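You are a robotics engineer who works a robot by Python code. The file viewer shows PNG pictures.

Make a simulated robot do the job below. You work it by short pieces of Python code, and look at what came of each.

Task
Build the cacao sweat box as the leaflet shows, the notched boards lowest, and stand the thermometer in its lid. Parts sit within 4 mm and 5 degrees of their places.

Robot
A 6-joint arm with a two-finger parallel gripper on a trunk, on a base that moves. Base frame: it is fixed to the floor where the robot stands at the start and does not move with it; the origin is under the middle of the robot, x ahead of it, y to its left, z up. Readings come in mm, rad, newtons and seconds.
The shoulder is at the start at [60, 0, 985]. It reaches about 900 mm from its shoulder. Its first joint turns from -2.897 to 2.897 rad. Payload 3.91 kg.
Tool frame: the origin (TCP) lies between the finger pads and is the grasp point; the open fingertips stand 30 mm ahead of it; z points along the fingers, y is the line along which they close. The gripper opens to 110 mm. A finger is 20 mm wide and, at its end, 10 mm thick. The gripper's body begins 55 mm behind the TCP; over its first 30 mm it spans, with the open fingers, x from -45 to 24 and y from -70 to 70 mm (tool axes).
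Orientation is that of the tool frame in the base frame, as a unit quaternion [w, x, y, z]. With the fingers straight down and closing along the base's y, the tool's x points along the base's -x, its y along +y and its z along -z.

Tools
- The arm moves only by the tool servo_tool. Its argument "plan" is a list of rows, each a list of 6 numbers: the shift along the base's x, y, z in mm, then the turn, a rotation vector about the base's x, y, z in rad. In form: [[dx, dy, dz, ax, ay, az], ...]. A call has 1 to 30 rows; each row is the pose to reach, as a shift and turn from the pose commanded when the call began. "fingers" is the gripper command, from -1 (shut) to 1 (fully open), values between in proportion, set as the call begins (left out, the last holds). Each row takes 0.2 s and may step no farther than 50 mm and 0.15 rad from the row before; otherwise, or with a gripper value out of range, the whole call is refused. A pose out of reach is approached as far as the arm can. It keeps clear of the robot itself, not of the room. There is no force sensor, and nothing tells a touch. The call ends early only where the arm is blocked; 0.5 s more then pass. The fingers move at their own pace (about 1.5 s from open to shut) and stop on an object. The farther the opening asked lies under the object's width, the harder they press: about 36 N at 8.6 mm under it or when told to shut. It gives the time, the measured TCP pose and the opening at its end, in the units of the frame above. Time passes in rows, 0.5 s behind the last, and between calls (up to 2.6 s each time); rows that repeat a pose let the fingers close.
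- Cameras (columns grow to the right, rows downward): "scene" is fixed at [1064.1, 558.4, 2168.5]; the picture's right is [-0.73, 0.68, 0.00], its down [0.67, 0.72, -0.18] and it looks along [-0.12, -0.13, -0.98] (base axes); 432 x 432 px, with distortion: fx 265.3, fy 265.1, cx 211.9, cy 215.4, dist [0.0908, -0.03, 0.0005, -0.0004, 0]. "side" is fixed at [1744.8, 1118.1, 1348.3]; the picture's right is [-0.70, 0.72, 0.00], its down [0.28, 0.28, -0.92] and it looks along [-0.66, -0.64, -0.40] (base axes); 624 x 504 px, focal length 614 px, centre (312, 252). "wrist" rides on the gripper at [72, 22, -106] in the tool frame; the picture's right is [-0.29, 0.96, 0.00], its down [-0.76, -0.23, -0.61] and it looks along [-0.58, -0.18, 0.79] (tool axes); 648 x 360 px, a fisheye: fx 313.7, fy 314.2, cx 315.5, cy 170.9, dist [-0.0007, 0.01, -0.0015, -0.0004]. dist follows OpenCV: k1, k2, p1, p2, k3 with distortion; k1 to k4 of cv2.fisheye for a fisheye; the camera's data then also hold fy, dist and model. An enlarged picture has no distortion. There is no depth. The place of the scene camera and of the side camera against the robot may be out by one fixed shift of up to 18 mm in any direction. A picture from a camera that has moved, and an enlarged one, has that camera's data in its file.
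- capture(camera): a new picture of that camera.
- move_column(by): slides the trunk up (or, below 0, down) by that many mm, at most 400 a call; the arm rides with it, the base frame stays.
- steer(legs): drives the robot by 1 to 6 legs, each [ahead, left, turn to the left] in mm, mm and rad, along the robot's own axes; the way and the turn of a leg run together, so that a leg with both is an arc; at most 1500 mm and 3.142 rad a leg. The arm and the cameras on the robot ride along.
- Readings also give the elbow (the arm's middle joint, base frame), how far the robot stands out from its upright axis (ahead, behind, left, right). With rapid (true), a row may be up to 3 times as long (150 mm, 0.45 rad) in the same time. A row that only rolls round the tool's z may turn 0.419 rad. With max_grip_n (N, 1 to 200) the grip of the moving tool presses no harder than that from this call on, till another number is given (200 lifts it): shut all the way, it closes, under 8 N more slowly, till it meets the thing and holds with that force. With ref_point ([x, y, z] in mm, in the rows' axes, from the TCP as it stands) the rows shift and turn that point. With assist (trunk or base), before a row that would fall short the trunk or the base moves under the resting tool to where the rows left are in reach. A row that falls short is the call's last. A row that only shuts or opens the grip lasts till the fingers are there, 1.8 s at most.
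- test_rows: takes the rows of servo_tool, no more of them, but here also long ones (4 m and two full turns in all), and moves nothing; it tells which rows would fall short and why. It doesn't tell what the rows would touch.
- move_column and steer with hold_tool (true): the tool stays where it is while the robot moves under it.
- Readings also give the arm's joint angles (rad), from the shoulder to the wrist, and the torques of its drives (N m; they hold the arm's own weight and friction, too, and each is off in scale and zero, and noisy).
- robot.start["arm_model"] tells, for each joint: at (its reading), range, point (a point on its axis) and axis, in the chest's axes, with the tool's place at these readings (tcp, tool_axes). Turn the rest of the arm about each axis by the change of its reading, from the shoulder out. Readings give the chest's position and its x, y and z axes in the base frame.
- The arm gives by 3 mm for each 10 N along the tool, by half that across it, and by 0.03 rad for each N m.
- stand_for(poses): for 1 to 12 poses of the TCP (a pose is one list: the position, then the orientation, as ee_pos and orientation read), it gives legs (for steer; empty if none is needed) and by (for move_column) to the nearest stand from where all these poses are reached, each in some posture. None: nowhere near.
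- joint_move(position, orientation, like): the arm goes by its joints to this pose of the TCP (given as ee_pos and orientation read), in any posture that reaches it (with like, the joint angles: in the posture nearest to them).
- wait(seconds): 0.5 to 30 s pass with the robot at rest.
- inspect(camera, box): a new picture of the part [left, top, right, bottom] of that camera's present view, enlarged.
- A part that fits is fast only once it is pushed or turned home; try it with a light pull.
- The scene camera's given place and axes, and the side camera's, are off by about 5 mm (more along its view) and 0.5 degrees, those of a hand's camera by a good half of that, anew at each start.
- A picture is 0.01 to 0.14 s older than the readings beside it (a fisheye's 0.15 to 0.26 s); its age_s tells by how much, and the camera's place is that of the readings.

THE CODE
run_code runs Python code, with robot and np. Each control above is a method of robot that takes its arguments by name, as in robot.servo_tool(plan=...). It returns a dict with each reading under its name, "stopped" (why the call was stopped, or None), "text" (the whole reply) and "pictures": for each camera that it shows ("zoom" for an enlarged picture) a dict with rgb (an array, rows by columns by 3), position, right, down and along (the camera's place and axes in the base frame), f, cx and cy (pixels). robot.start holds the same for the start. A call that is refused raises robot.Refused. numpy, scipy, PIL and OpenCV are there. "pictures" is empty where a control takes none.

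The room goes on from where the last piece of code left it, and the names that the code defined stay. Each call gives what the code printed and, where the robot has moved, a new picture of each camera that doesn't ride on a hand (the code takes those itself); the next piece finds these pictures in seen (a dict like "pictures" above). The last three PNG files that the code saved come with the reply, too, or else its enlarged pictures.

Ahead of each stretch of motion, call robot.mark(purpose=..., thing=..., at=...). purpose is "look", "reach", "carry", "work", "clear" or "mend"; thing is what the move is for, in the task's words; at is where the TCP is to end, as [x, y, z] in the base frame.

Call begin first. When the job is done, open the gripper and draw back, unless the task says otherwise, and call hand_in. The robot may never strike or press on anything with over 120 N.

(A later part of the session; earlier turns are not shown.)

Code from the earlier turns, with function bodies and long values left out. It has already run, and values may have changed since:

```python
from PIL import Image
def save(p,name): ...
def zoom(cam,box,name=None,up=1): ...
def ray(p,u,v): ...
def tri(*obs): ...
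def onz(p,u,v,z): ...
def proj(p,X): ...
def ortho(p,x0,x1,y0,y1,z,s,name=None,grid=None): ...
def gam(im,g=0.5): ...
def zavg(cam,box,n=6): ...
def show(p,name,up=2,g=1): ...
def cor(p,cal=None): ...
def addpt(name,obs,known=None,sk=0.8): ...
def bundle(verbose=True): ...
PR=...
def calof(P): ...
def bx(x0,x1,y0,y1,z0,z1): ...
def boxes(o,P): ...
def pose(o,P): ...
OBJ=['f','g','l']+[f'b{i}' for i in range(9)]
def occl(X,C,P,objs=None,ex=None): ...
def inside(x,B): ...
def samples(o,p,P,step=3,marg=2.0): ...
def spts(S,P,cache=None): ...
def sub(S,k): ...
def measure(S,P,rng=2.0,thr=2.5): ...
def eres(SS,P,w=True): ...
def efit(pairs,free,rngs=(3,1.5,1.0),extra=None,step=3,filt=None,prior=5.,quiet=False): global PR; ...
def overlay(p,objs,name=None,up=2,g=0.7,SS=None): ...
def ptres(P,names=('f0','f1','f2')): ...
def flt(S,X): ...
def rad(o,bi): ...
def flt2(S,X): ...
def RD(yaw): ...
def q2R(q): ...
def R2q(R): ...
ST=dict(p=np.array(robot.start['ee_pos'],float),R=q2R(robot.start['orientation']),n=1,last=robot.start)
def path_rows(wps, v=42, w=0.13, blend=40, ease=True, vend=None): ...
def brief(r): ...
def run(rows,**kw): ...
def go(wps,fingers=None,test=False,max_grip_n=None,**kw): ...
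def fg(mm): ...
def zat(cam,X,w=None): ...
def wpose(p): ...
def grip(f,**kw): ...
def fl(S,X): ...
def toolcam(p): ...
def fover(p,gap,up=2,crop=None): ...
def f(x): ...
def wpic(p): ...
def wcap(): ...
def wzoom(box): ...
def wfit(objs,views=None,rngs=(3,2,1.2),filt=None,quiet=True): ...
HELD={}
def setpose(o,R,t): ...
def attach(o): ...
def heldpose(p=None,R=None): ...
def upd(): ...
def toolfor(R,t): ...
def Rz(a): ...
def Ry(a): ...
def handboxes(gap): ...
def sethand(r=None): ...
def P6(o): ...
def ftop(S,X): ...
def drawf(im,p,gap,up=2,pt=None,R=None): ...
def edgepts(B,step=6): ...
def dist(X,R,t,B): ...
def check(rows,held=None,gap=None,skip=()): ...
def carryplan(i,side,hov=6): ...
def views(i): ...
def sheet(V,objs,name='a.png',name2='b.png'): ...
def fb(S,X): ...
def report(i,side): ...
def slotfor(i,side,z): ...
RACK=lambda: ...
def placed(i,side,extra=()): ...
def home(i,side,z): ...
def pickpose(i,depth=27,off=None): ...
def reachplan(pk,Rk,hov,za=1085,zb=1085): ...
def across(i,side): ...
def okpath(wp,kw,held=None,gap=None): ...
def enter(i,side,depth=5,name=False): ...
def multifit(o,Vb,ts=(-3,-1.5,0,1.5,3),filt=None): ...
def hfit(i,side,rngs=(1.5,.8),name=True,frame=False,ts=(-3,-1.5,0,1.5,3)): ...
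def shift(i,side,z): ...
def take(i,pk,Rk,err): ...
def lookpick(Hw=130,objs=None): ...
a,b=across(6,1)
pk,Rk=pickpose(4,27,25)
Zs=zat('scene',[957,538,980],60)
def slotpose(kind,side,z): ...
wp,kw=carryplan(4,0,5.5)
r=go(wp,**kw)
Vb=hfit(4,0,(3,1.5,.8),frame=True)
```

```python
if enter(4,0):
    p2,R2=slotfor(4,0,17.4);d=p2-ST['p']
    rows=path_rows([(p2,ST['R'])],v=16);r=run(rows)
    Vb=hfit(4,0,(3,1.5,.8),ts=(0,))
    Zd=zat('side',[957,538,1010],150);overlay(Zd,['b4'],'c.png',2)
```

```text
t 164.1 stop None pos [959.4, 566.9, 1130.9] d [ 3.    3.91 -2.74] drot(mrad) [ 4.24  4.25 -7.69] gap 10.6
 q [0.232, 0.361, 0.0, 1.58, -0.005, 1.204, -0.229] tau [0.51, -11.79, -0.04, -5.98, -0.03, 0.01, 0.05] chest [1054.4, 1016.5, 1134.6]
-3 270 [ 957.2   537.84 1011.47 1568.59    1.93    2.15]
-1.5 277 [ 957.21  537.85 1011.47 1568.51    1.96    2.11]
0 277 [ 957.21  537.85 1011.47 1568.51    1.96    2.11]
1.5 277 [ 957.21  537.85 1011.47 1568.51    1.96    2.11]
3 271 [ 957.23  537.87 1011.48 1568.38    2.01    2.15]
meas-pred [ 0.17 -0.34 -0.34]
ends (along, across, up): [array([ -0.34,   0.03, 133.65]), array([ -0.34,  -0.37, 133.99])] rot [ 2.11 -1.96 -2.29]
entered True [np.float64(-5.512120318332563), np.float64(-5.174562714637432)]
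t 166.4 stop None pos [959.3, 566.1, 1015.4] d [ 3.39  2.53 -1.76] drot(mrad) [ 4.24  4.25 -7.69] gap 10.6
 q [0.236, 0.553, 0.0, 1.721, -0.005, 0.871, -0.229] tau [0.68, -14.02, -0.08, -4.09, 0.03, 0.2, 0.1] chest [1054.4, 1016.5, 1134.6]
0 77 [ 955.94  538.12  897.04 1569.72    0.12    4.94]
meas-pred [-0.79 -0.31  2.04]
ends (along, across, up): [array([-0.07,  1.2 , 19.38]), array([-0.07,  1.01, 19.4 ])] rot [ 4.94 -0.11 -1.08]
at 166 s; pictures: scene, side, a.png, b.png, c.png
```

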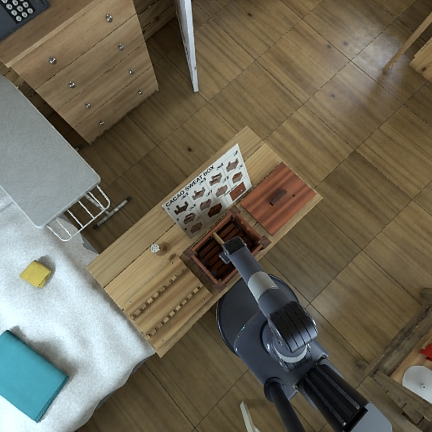

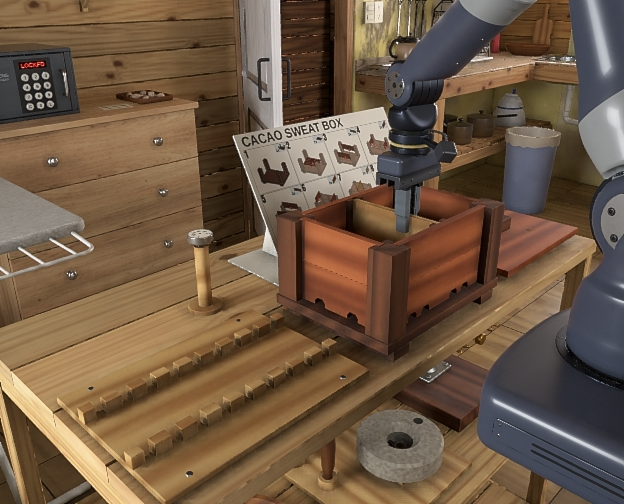

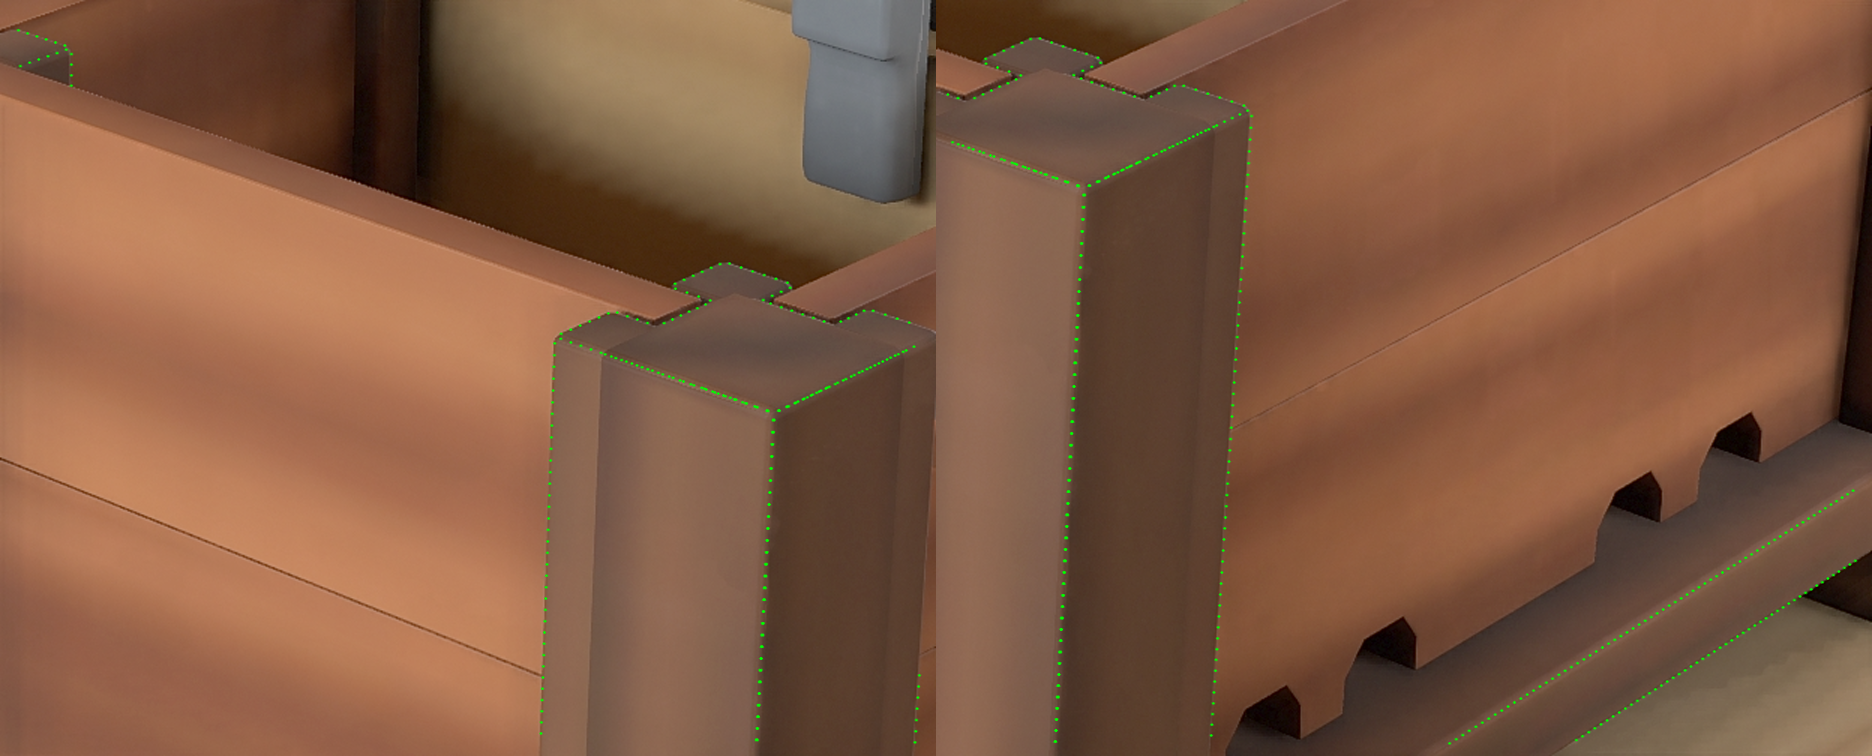

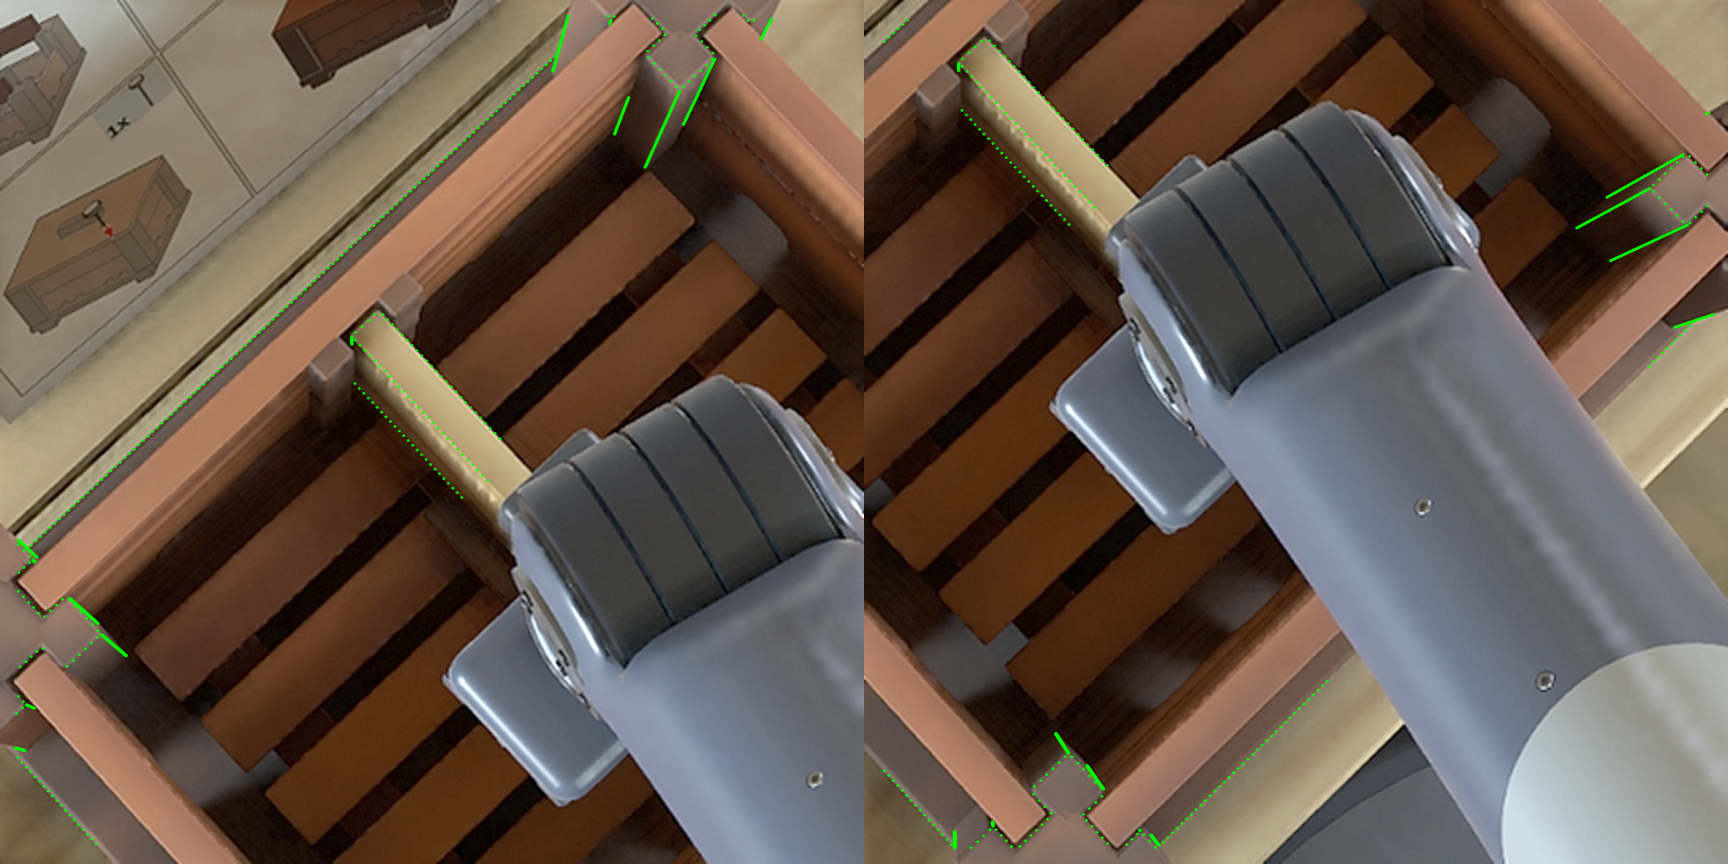

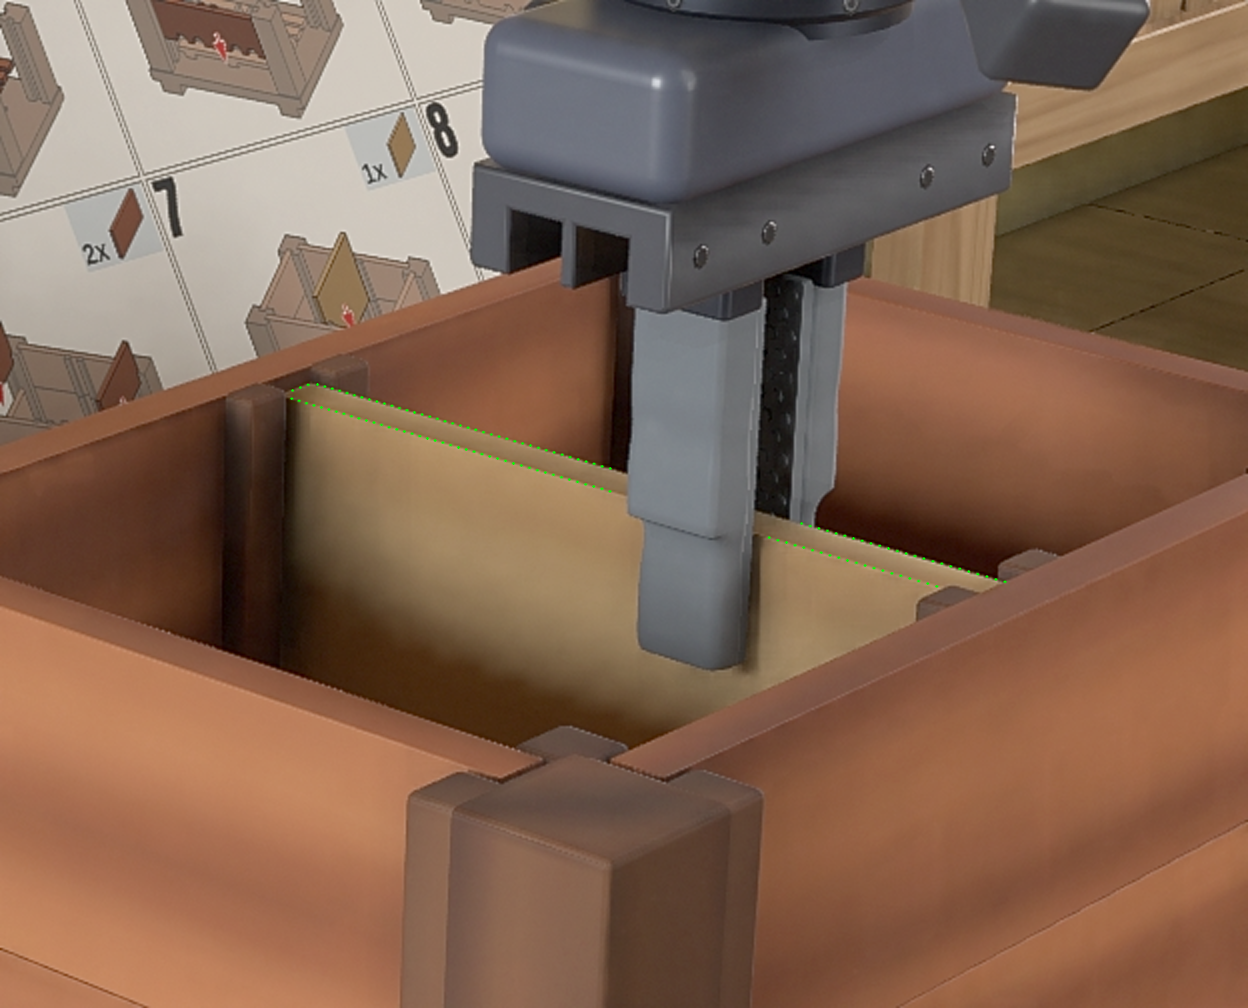

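```python
import inspect as _i
print(ST['p'], ST['R'].as_rotvec(), HELD)
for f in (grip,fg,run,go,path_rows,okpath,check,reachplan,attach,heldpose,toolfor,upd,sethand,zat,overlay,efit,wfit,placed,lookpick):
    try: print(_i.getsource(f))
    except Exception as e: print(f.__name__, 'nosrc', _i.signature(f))
print(PR); print(OBJ.keys())
```

```text
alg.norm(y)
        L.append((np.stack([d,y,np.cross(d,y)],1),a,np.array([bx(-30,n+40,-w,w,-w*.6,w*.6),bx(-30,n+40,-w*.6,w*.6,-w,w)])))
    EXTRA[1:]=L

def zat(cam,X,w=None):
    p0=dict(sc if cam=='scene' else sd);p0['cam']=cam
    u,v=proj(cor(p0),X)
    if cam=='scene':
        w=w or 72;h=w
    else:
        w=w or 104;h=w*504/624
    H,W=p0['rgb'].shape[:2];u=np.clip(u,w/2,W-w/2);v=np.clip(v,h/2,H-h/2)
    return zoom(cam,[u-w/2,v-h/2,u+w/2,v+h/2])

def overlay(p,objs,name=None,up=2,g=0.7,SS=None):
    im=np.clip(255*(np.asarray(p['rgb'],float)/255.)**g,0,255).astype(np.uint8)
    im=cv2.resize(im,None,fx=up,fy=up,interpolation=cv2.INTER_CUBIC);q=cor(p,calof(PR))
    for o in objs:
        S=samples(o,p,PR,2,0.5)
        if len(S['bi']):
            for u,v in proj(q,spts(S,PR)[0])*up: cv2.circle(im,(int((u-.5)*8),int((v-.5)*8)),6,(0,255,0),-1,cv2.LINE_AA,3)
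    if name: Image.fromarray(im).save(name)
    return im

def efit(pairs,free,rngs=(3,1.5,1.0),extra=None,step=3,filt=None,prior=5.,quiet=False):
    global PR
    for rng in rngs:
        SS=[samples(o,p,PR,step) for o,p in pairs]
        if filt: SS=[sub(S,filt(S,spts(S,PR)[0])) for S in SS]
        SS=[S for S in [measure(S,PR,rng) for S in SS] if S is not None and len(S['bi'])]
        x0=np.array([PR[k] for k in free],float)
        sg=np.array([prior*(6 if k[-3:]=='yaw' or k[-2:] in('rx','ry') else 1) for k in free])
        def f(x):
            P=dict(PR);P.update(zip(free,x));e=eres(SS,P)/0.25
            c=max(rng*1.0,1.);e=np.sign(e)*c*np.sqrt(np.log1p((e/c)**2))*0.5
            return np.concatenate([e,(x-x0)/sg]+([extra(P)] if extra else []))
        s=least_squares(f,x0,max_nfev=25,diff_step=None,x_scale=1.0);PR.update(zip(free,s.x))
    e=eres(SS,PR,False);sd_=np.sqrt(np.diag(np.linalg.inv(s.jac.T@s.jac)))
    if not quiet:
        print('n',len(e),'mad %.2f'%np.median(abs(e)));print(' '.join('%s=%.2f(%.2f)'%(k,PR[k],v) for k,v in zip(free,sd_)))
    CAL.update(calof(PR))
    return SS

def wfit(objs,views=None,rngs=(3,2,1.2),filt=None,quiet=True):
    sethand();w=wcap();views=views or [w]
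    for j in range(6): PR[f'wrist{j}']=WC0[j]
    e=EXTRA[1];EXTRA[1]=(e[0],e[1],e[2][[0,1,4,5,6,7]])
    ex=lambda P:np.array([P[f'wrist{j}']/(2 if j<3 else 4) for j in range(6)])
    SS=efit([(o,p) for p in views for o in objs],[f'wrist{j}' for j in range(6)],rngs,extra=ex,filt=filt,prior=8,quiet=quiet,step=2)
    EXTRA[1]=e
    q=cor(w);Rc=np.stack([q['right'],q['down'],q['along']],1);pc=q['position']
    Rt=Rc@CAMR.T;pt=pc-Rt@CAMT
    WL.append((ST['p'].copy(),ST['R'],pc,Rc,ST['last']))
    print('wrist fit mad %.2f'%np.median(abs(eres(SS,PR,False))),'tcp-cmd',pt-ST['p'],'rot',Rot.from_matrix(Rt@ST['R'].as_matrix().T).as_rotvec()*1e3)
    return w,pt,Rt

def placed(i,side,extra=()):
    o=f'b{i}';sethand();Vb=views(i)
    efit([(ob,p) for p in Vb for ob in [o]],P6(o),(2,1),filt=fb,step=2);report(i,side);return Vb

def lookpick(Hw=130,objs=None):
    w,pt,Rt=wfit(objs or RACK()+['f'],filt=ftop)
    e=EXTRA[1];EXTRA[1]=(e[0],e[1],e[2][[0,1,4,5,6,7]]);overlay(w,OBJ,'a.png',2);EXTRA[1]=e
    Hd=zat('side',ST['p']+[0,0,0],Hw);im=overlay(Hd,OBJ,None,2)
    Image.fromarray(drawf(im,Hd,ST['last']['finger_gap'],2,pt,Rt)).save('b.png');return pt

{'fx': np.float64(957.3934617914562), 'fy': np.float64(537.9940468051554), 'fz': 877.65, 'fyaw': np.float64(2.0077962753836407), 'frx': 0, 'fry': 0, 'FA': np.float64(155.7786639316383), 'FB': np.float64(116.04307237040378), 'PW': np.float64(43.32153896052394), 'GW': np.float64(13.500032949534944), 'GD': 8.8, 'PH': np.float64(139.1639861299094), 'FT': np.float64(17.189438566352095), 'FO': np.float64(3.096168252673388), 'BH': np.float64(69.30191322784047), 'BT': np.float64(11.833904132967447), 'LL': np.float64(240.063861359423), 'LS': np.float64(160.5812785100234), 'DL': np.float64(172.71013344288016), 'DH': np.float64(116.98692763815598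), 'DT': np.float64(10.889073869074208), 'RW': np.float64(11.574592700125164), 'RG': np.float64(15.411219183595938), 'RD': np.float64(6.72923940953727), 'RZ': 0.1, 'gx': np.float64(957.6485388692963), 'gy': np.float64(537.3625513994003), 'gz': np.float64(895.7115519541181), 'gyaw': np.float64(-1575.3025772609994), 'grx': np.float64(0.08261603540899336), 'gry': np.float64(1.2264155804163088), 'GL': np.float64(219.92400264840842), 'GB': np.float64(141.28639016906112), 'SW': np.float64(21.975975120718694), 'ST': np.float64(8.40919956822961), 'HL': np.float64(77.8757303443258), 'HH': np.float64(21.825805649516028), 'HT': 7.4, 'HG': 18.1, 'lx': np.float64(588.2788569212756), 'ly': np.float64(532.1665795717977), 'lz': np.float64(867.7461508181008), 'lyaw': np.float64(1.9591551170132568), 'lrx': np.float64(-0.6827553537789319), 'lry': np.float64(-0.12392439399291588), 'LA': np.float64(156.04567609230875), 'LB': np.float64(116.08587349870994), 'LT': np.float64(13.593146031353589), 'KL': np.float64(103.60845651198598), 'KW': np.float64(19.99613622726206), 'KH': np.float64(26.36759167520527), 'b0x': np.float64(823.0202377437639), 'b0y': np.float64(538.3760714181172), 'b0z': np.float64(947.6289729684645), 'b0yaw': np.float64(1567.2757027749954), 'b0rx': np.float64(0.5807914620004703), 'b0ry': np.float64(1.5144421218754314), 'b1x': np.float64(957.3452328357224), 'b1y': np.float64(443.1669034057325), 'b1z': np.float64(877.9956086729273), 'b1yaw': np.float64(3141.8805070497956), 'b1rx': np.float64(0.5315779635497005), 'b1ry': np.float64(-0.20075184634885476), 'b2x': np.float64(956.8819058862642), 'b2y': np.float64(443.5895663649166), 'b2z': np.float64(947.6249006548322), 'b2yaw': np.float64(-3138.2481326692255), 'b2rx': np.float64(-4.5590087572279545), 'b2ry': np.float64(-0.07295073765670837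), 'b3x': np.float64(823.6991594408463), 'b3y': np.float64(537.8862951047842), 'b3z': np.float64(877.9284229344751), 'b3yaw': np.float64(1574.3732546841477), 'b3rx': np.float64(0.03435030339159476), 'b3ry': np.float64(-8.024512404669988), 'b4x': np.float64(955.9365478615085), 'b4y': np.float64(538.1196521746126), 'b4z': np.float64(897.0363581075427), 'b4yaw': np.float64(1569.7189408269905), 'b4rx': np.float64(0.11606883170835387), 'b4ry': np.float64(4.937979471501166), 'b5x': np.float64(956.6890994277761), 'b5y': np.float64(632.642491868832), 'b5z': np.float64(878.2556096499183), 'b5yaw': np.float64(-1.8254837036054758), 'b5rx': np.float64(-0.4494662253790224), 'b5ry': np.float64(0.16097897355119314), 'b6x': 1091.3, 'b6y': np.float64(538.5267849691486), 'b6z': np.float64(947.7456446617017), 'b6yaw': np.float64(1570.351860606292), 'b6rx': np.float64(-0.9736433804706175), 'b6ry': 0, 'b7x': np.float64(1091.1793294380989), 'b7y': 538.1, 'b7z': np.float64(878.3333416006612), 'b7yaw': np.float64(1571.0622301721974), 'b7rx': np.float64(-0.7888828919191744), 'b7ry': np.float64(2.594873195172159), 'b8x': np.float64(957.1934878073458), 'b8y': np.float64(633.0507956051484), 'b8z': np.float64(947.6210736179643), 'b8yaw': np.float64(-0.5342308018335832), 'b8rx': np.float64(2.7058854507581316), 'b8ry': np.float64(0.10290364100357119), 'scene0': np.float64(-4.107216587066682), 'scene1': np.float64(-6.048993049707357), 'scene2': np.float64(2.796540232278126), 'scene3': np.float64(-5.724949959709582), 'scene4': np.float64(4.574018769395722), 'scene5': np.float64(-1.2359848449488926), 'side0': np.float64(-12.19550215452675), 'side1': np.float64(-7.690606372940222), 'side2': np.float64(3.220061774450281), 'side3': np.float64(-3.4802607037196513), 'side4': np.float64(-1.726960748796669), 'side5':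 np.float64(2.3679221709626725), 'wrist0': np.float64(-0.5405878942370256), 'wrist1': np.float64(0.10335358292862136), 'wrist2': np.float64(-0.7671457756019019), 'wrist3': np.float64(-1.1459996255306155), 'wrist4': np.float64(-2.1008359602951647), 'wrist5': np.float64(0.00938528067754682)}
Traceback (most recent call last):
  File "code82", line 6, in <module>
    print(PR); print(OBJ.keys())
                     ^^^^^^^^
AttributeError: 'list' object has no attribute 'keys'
at 166 s; pictures: none, as the robot has not moved
```

```python
print(ST['p'], ST['R'].as_rotvec(), HELD, OBJ)
```

```text
[ 955.91  563.57 1017.16] [-2.22 -2.22  0.  ] {'o': 'b4', 'R': array([[ 1.,  0., -0.],
       [ 0., -1.,  0.],
       [-0., -0., -1.]]), 't': array([-25.45,  -0.03, 120.13])} ['f', 'g', 'l', 'b0', 'b1', 'b2', 'b3', 'b4', 'b5', 'b6', 'b7', 'b8']
at 166 s; pictures: none, as the robot has not moved
```

```python
a=zat('side',np.array([957,538,1000.]),170); show(a,'a.png') if False else Image.fromarray(overlay(a,[],None,2)).save('a.png')
b=zat('side',np.array([588,532,867.]),150); Image.fromarray(overlay(b,[],None,2)).save('b.png')
c=zat('side',np.array([1191,319.5,920.]),104); Image.fromarray(overlay(c,[],None,2)).save('c.png')
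```

```text
at 166 s; pictures: a.png, b.png, c.png
```

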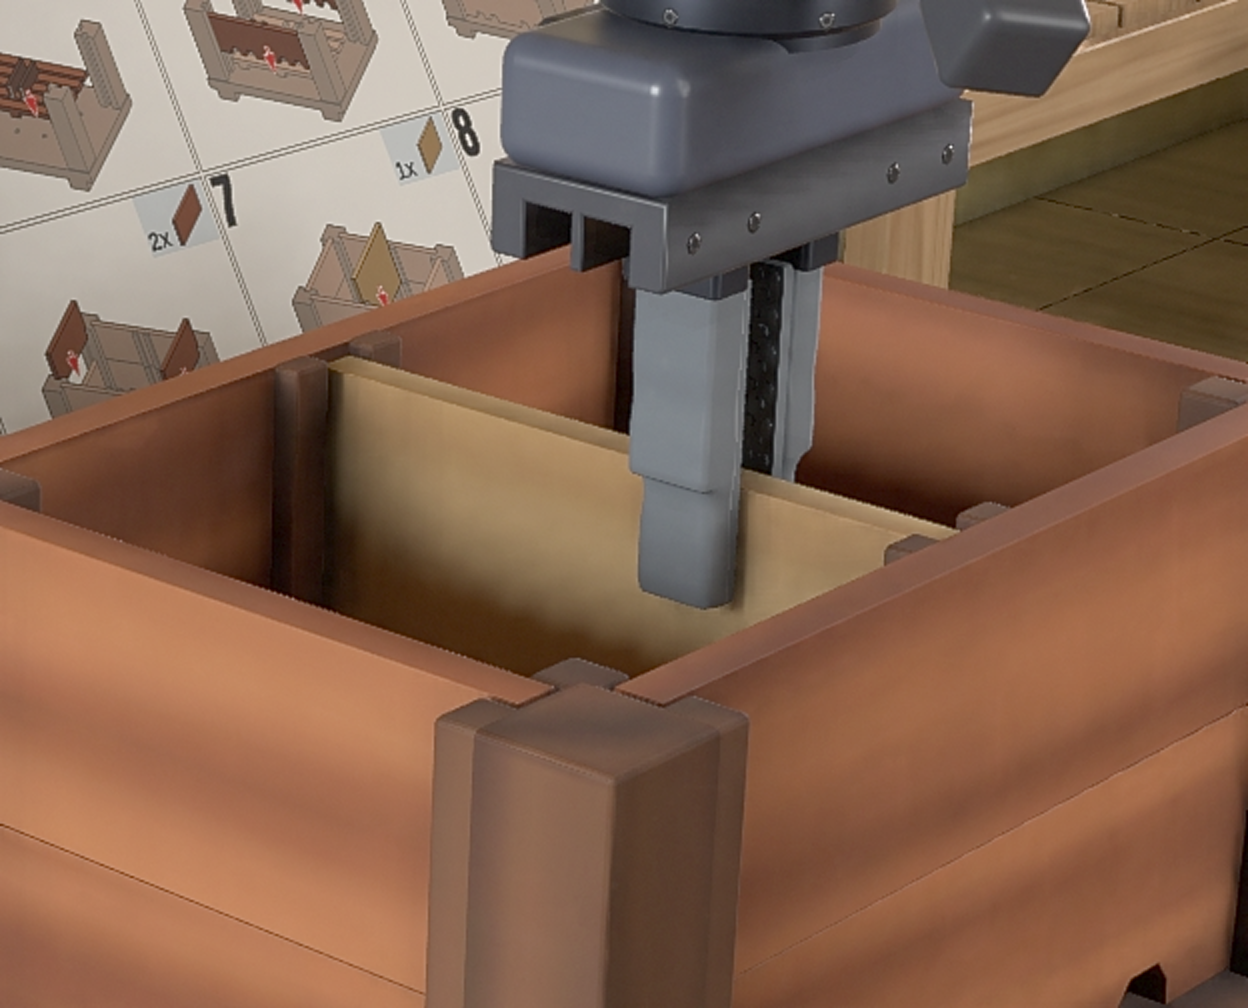

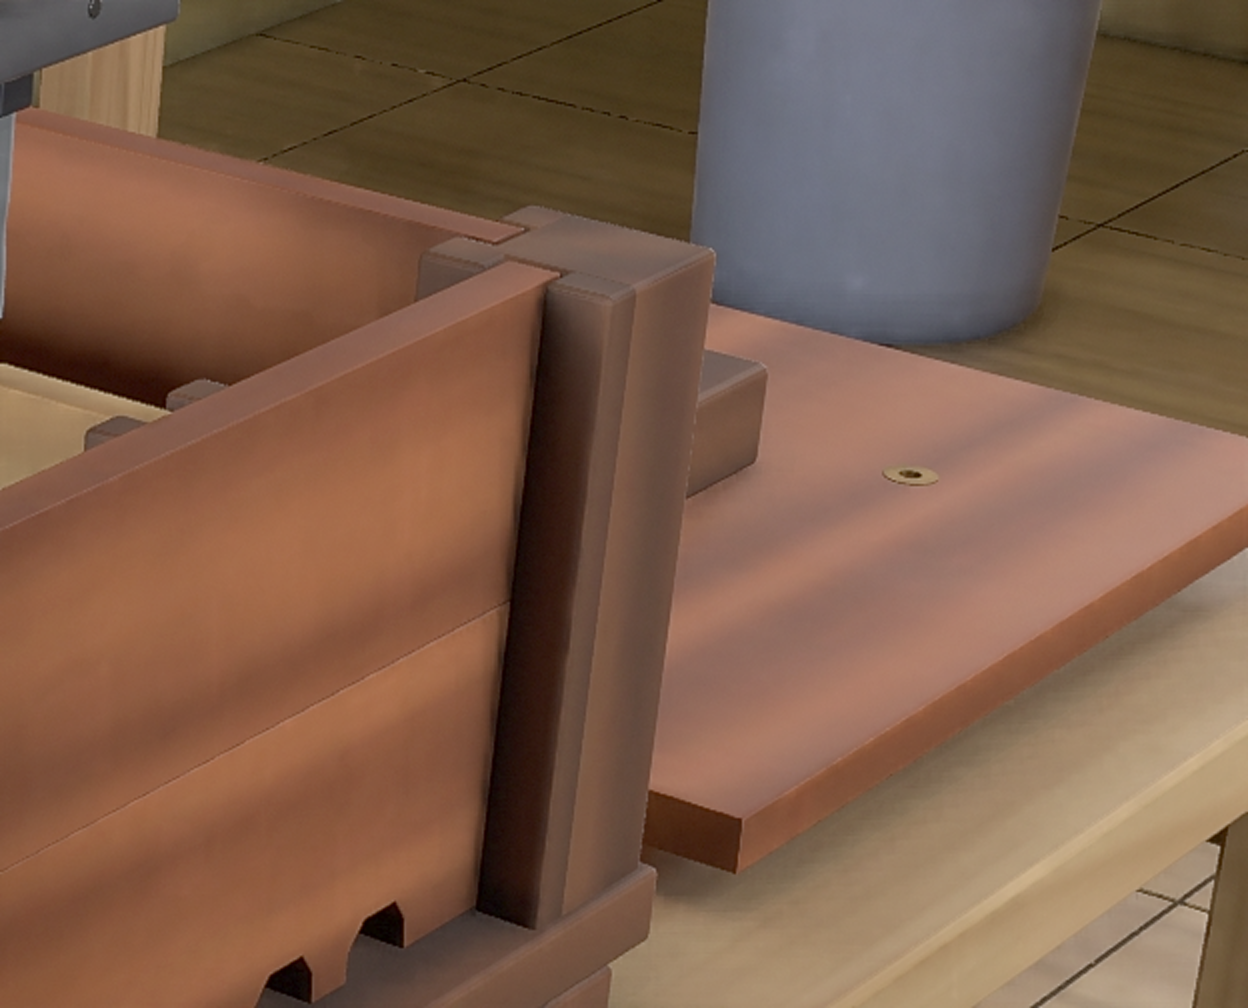

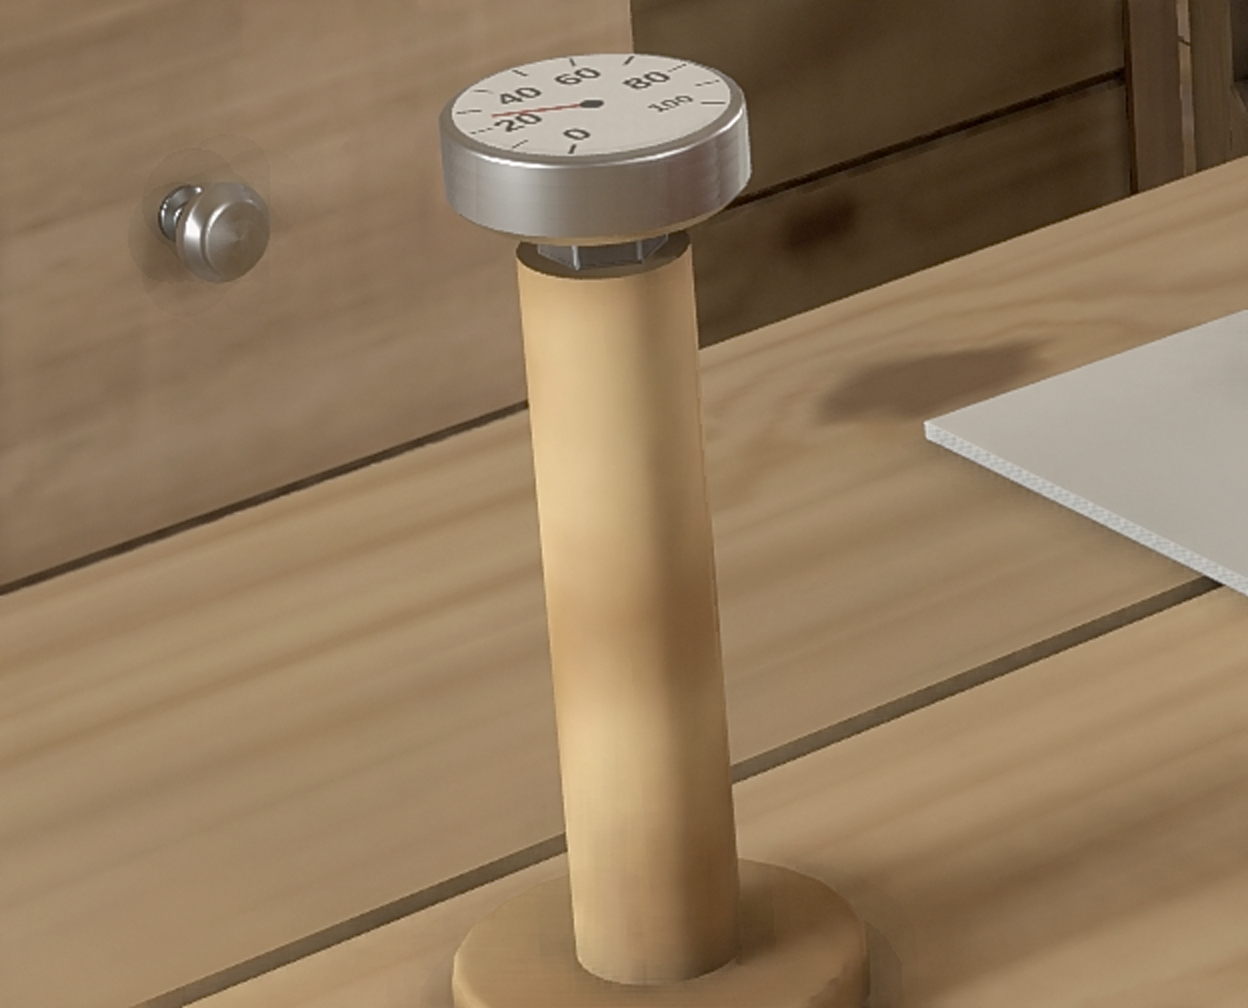

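```python
print(ST['last']['joint_angles'] if 'joint_angles' in ST['last'] else ST['last'].keys())
for yaw in (0,-np.pi):
    Rk=RD(yaw+0.002)
    pk=np.array([588.3,532.2,902.5])
    wp=[(ST['p']+[0,0,80],ST['R']),(np.array([588.3,532.2,1090]),Rk),(pk,Rk),(pk+[0,0,200],Rk),(np.array([957.45,538,1102.]),Rk),(np.array([957.45,538,1065.]),Rk)]
    rows=[np.concatenate([p-ST['p'],(R*ST['R'].inv()).as_rotvec()]) for p,R in wp]
    print(yaw,robot.test_rows(plan=np.array(rows).tolist())['text'])
    for y2 in (0,-np.pi/2,-np.pi,-np.pi*1.25,-np.pi*0.75):
        R2=RD(y2)
        wp=[(ST['p']+[0,0,80],ST['R']),(np.array([957,538,1110]),Rk),(np.array([1191.2,319.55,1110]),R2),(np.array([1191.2,319.55,990]),R2),(np.array([1191.2,319.55,1150]),R2),(np.array([889.5,582,1190.]),R2),(np.array([889.5,582,1060.]),R2)]
        rows=[np.concatenate([p-ST['p'],(R*ST['R'].inv()).as_rotvec()]) for p,R in wp]
        print('   ',y2,robot.test_rows(plan=np.array(rows).tolist())['text'])
```

```text
dict_keys(['stopped', 'text', 'clock', 'ee_pos', 'orientation', 'finger_gap', 'joint angles', 'joint torques', 'elbow', "joints allow a turn about the tool's z of", 'trunk travel left (down, up)', 'robot x, y, heading', 'stands out', 'chest position', 'chest axes', 'pictures'])
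0 every row is in reach
    0 every row is in reach
    -1.5707963267948966 every row is in reach
    -3.141592653589793 every row is in reach
    -3.9269908169872414 every row is in reach
    -2.356194490192345 every row is in reach
-3.141592653589793 every row is in reach
    0 every row is in reach
    -1.5707963267948966 every row is in reach
    -3.141592653589793 every row is in reach
    -3.9269908169872414 every row is in reach
    -2.356194490192345 every row is in reach
at 166 s; pictures: scene, side
```

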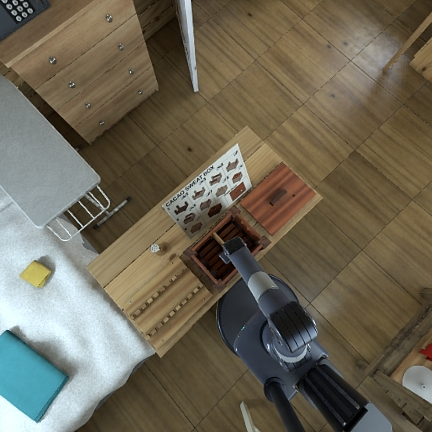

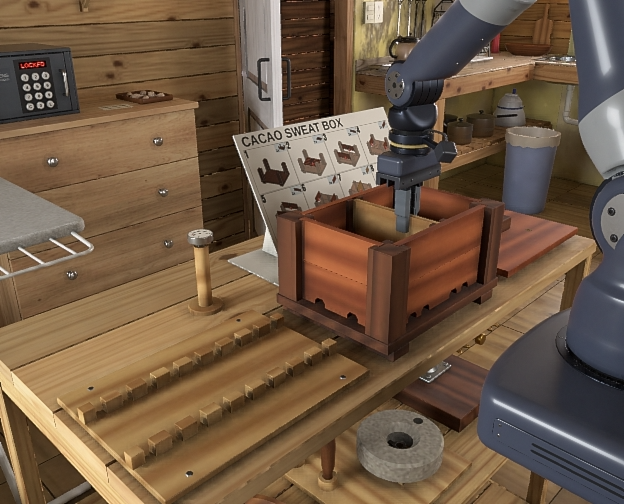

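```python
robot.mark(purpose='carry',thing='divider',at=[956.6,563.6,1015.9])
run([[0.7,0,-1.3,0,0,0]]);upd()
robot.mark(purpose='clear',thing='divider',at=[956.6,563.6,1085.])
grip(fg(44))
HELD.clear()
Rk=RD(0.002);pk=np.array([588.3,532.2,902.5])
wp=[(np.array([ST['p'][0],ST['p'][1],1095.]),ST['R']),(np.array([588.3,532.2,1095.]),Rk),(pk+[0,0,45],Rk)];kw=dict(blend=[45,90])
okpath(wp,kw,None,44)
```

```text
t 166.7 stop None pos [959.8, 566.2, 1015.4] d [ 3.19  2.63 -0.46] drot(mrad) [  2.82   8.49 -10.52] gap 10.6
 q [0.232, 0.553, 0.0, 1.721, -0.01, 0.869, -0.222] tau [-0.9, -10.94, -0.15, -3.33, 0.07, 0.0, 0.15] chest [1054.4, 1016.7, 1134.7]
t 167.5 stop None pos [961.0, 566.6, 1013.8] d [ 4.39  3.03 -2.06] drot(mrad) [-1.42  1.41 -7.69] gap 43.7
 q [0.236, 0.553, 0.0, 1.726, 0.0, 0.859, -0.23] tau [0.4, -13.4, -0.01, -4.07, 0.02, 0.03, 0.05] chest [1054.4, 1016.5, 1134.5]
19 every row is in reach
0:z1031 h16b4 | 1:z1062 h16b4 | 2:z1093 h31b4 | 3:z1095 h51b4 | 4:z1095 h51b0 | 5:z1095 h48b0 | 6:z1095 h48b0 | 7:z1095 h48b0 | 8:z1095 h48b0 | 9:z1095 h59b0 | 10:z1095 h81b0 | 11:z1095 h104f | 12:z1095 h131f | 13:z1088 h159f | 14:z1061 h137l | 15:z1022 h99l | 16:z985 h62l | 17:z960 h38l | 18:z948 h26l
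at 168 s; pictures: scene, side
```

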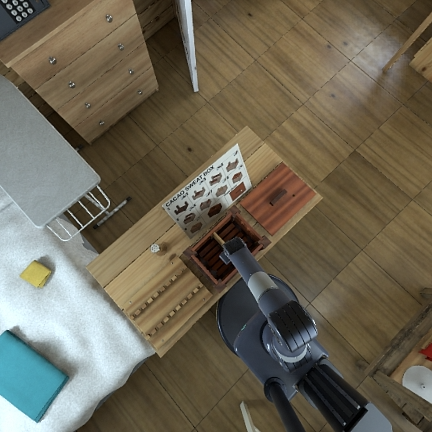

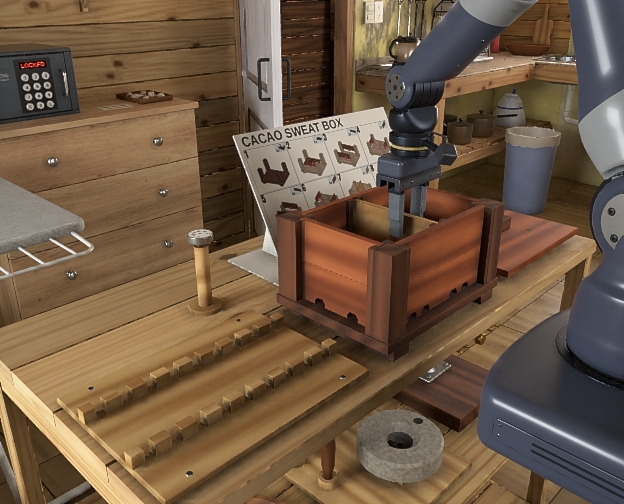

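```python
sethand()
Vb=views(4)
efit([('b4',p) for p in Vb],['b4x','b4z','b4yaw','b4ry','b4rx'],(2,1),filt=fb,step=2)
print('top',PR['b4z']+PR['DH'])
for k,p in enumerate(Vb[:3]): overlay(p,['b4'],'abc'[k]+'.png',2)
```

```text
n 250 mad 0.18
b4x=955.60(0.39) b4z=895.96(0.25) b4yaw=1571.28(5.51) b4ry=-1.10(1.72) b4rx=-0.07(2.51)
top 1012.9469294775708
at 168 s; pictures: a.png, b.png, c.png
```

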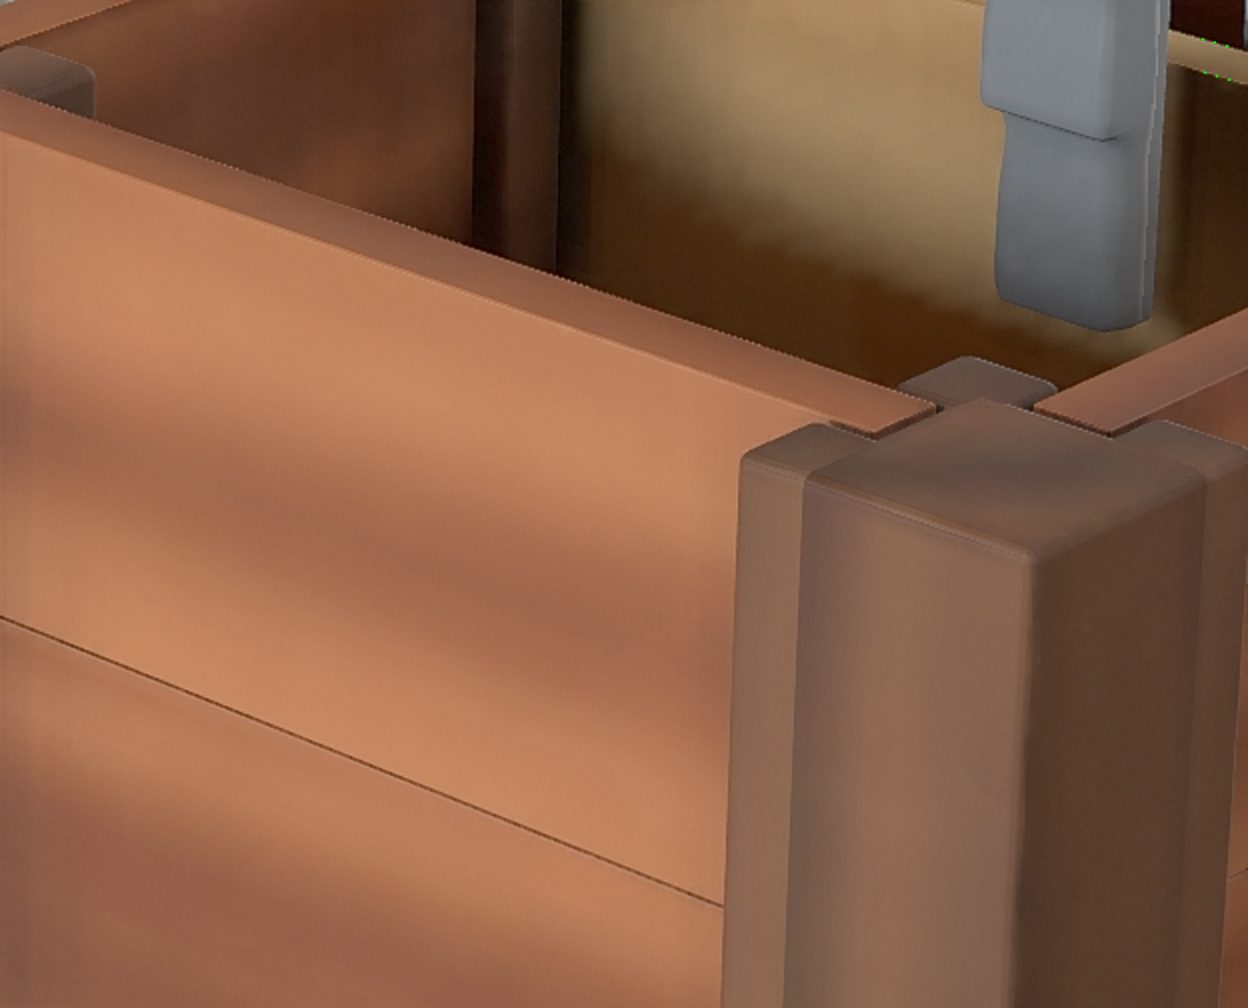

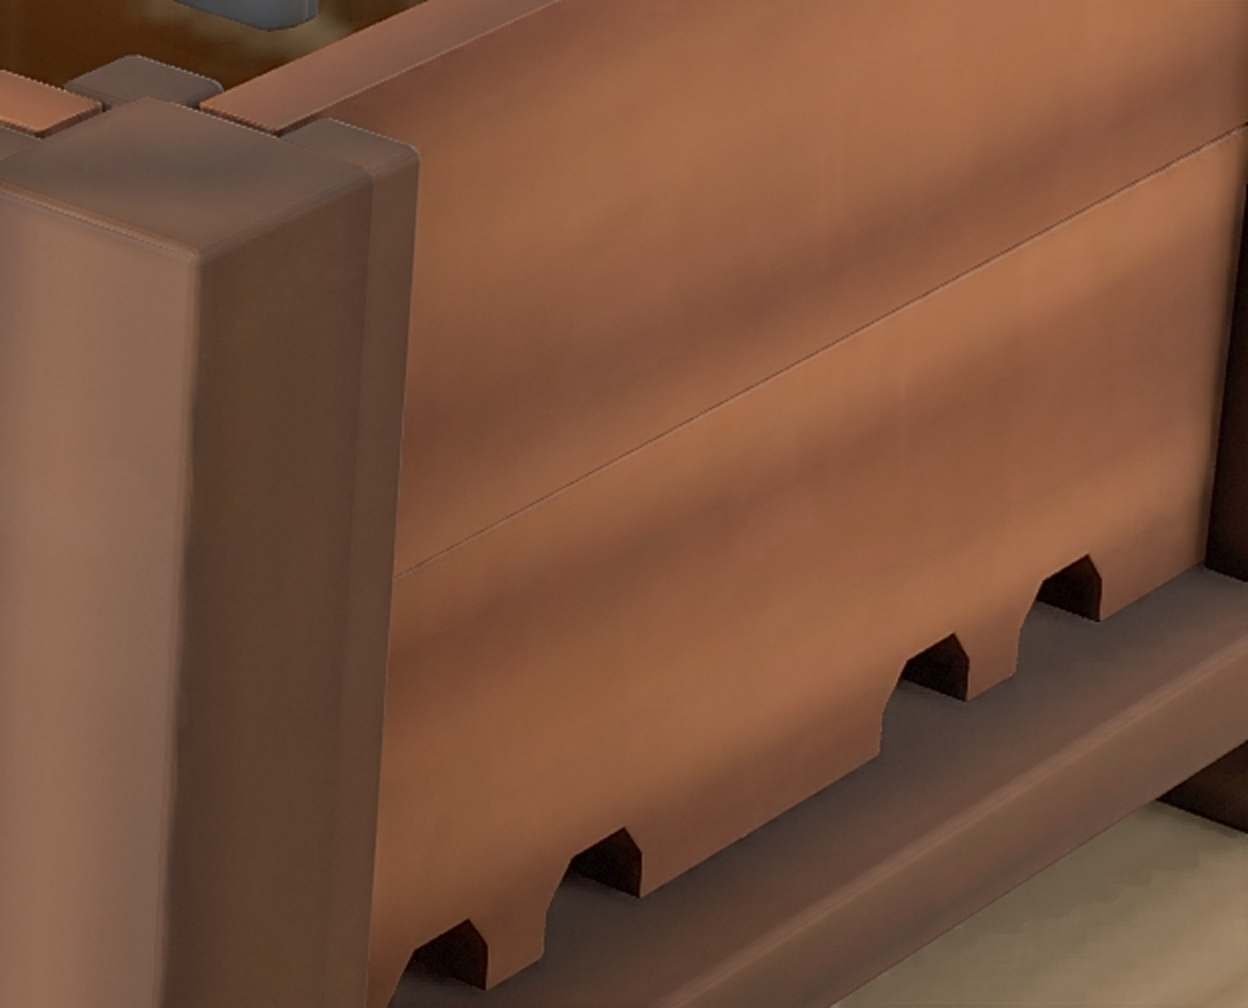

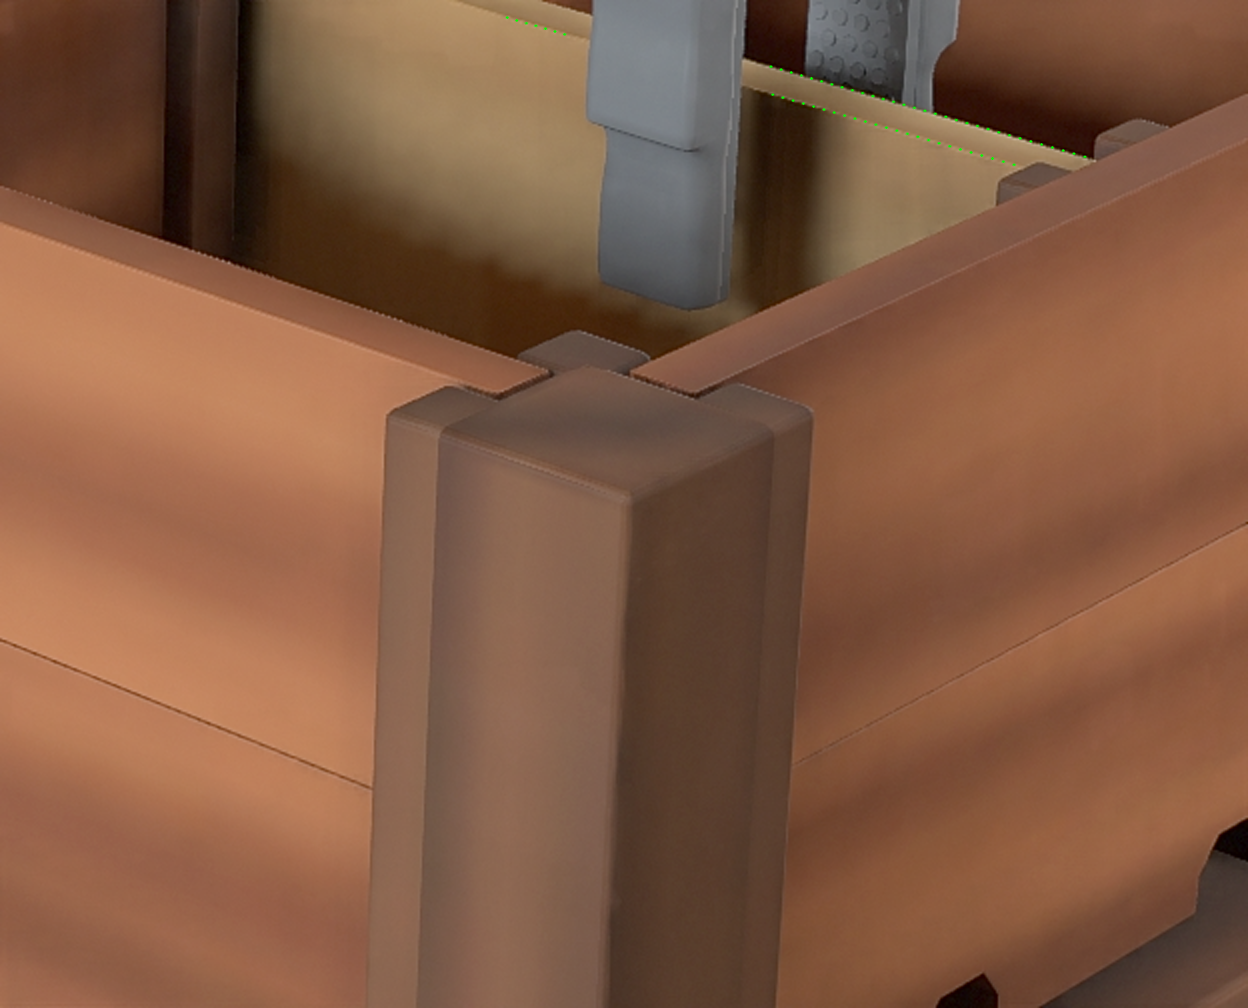

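```python
robot.mark(purpose='reach',thing='lid',at=[588.3,532.2,902.5])
go(wp,**kw)
pt=lookpick(130,['l','f'])
```

```text
t 172.5 stop None pos [591.1, 536.0, 945.2] d [ 2.8  3.8 -2.3] drot(mrad) [-0.  0. -8.] gap 43.7
 q [0.829, 1.176, 0.0, 0.773, 0.0, 1.192, -2.398] tau [0.24, -23.17, -0.05, -5.15, -0.05, -0.03, 0.08] chest [1054.4, 1017.3, 1133.5]
wrist fit mad 0.09 tcp-cmd [0.61 0.42 0.14] rot [ 0.38 -4.23 -2.27]
at 173 s; pictures: scene, side, a.png, b.png
```

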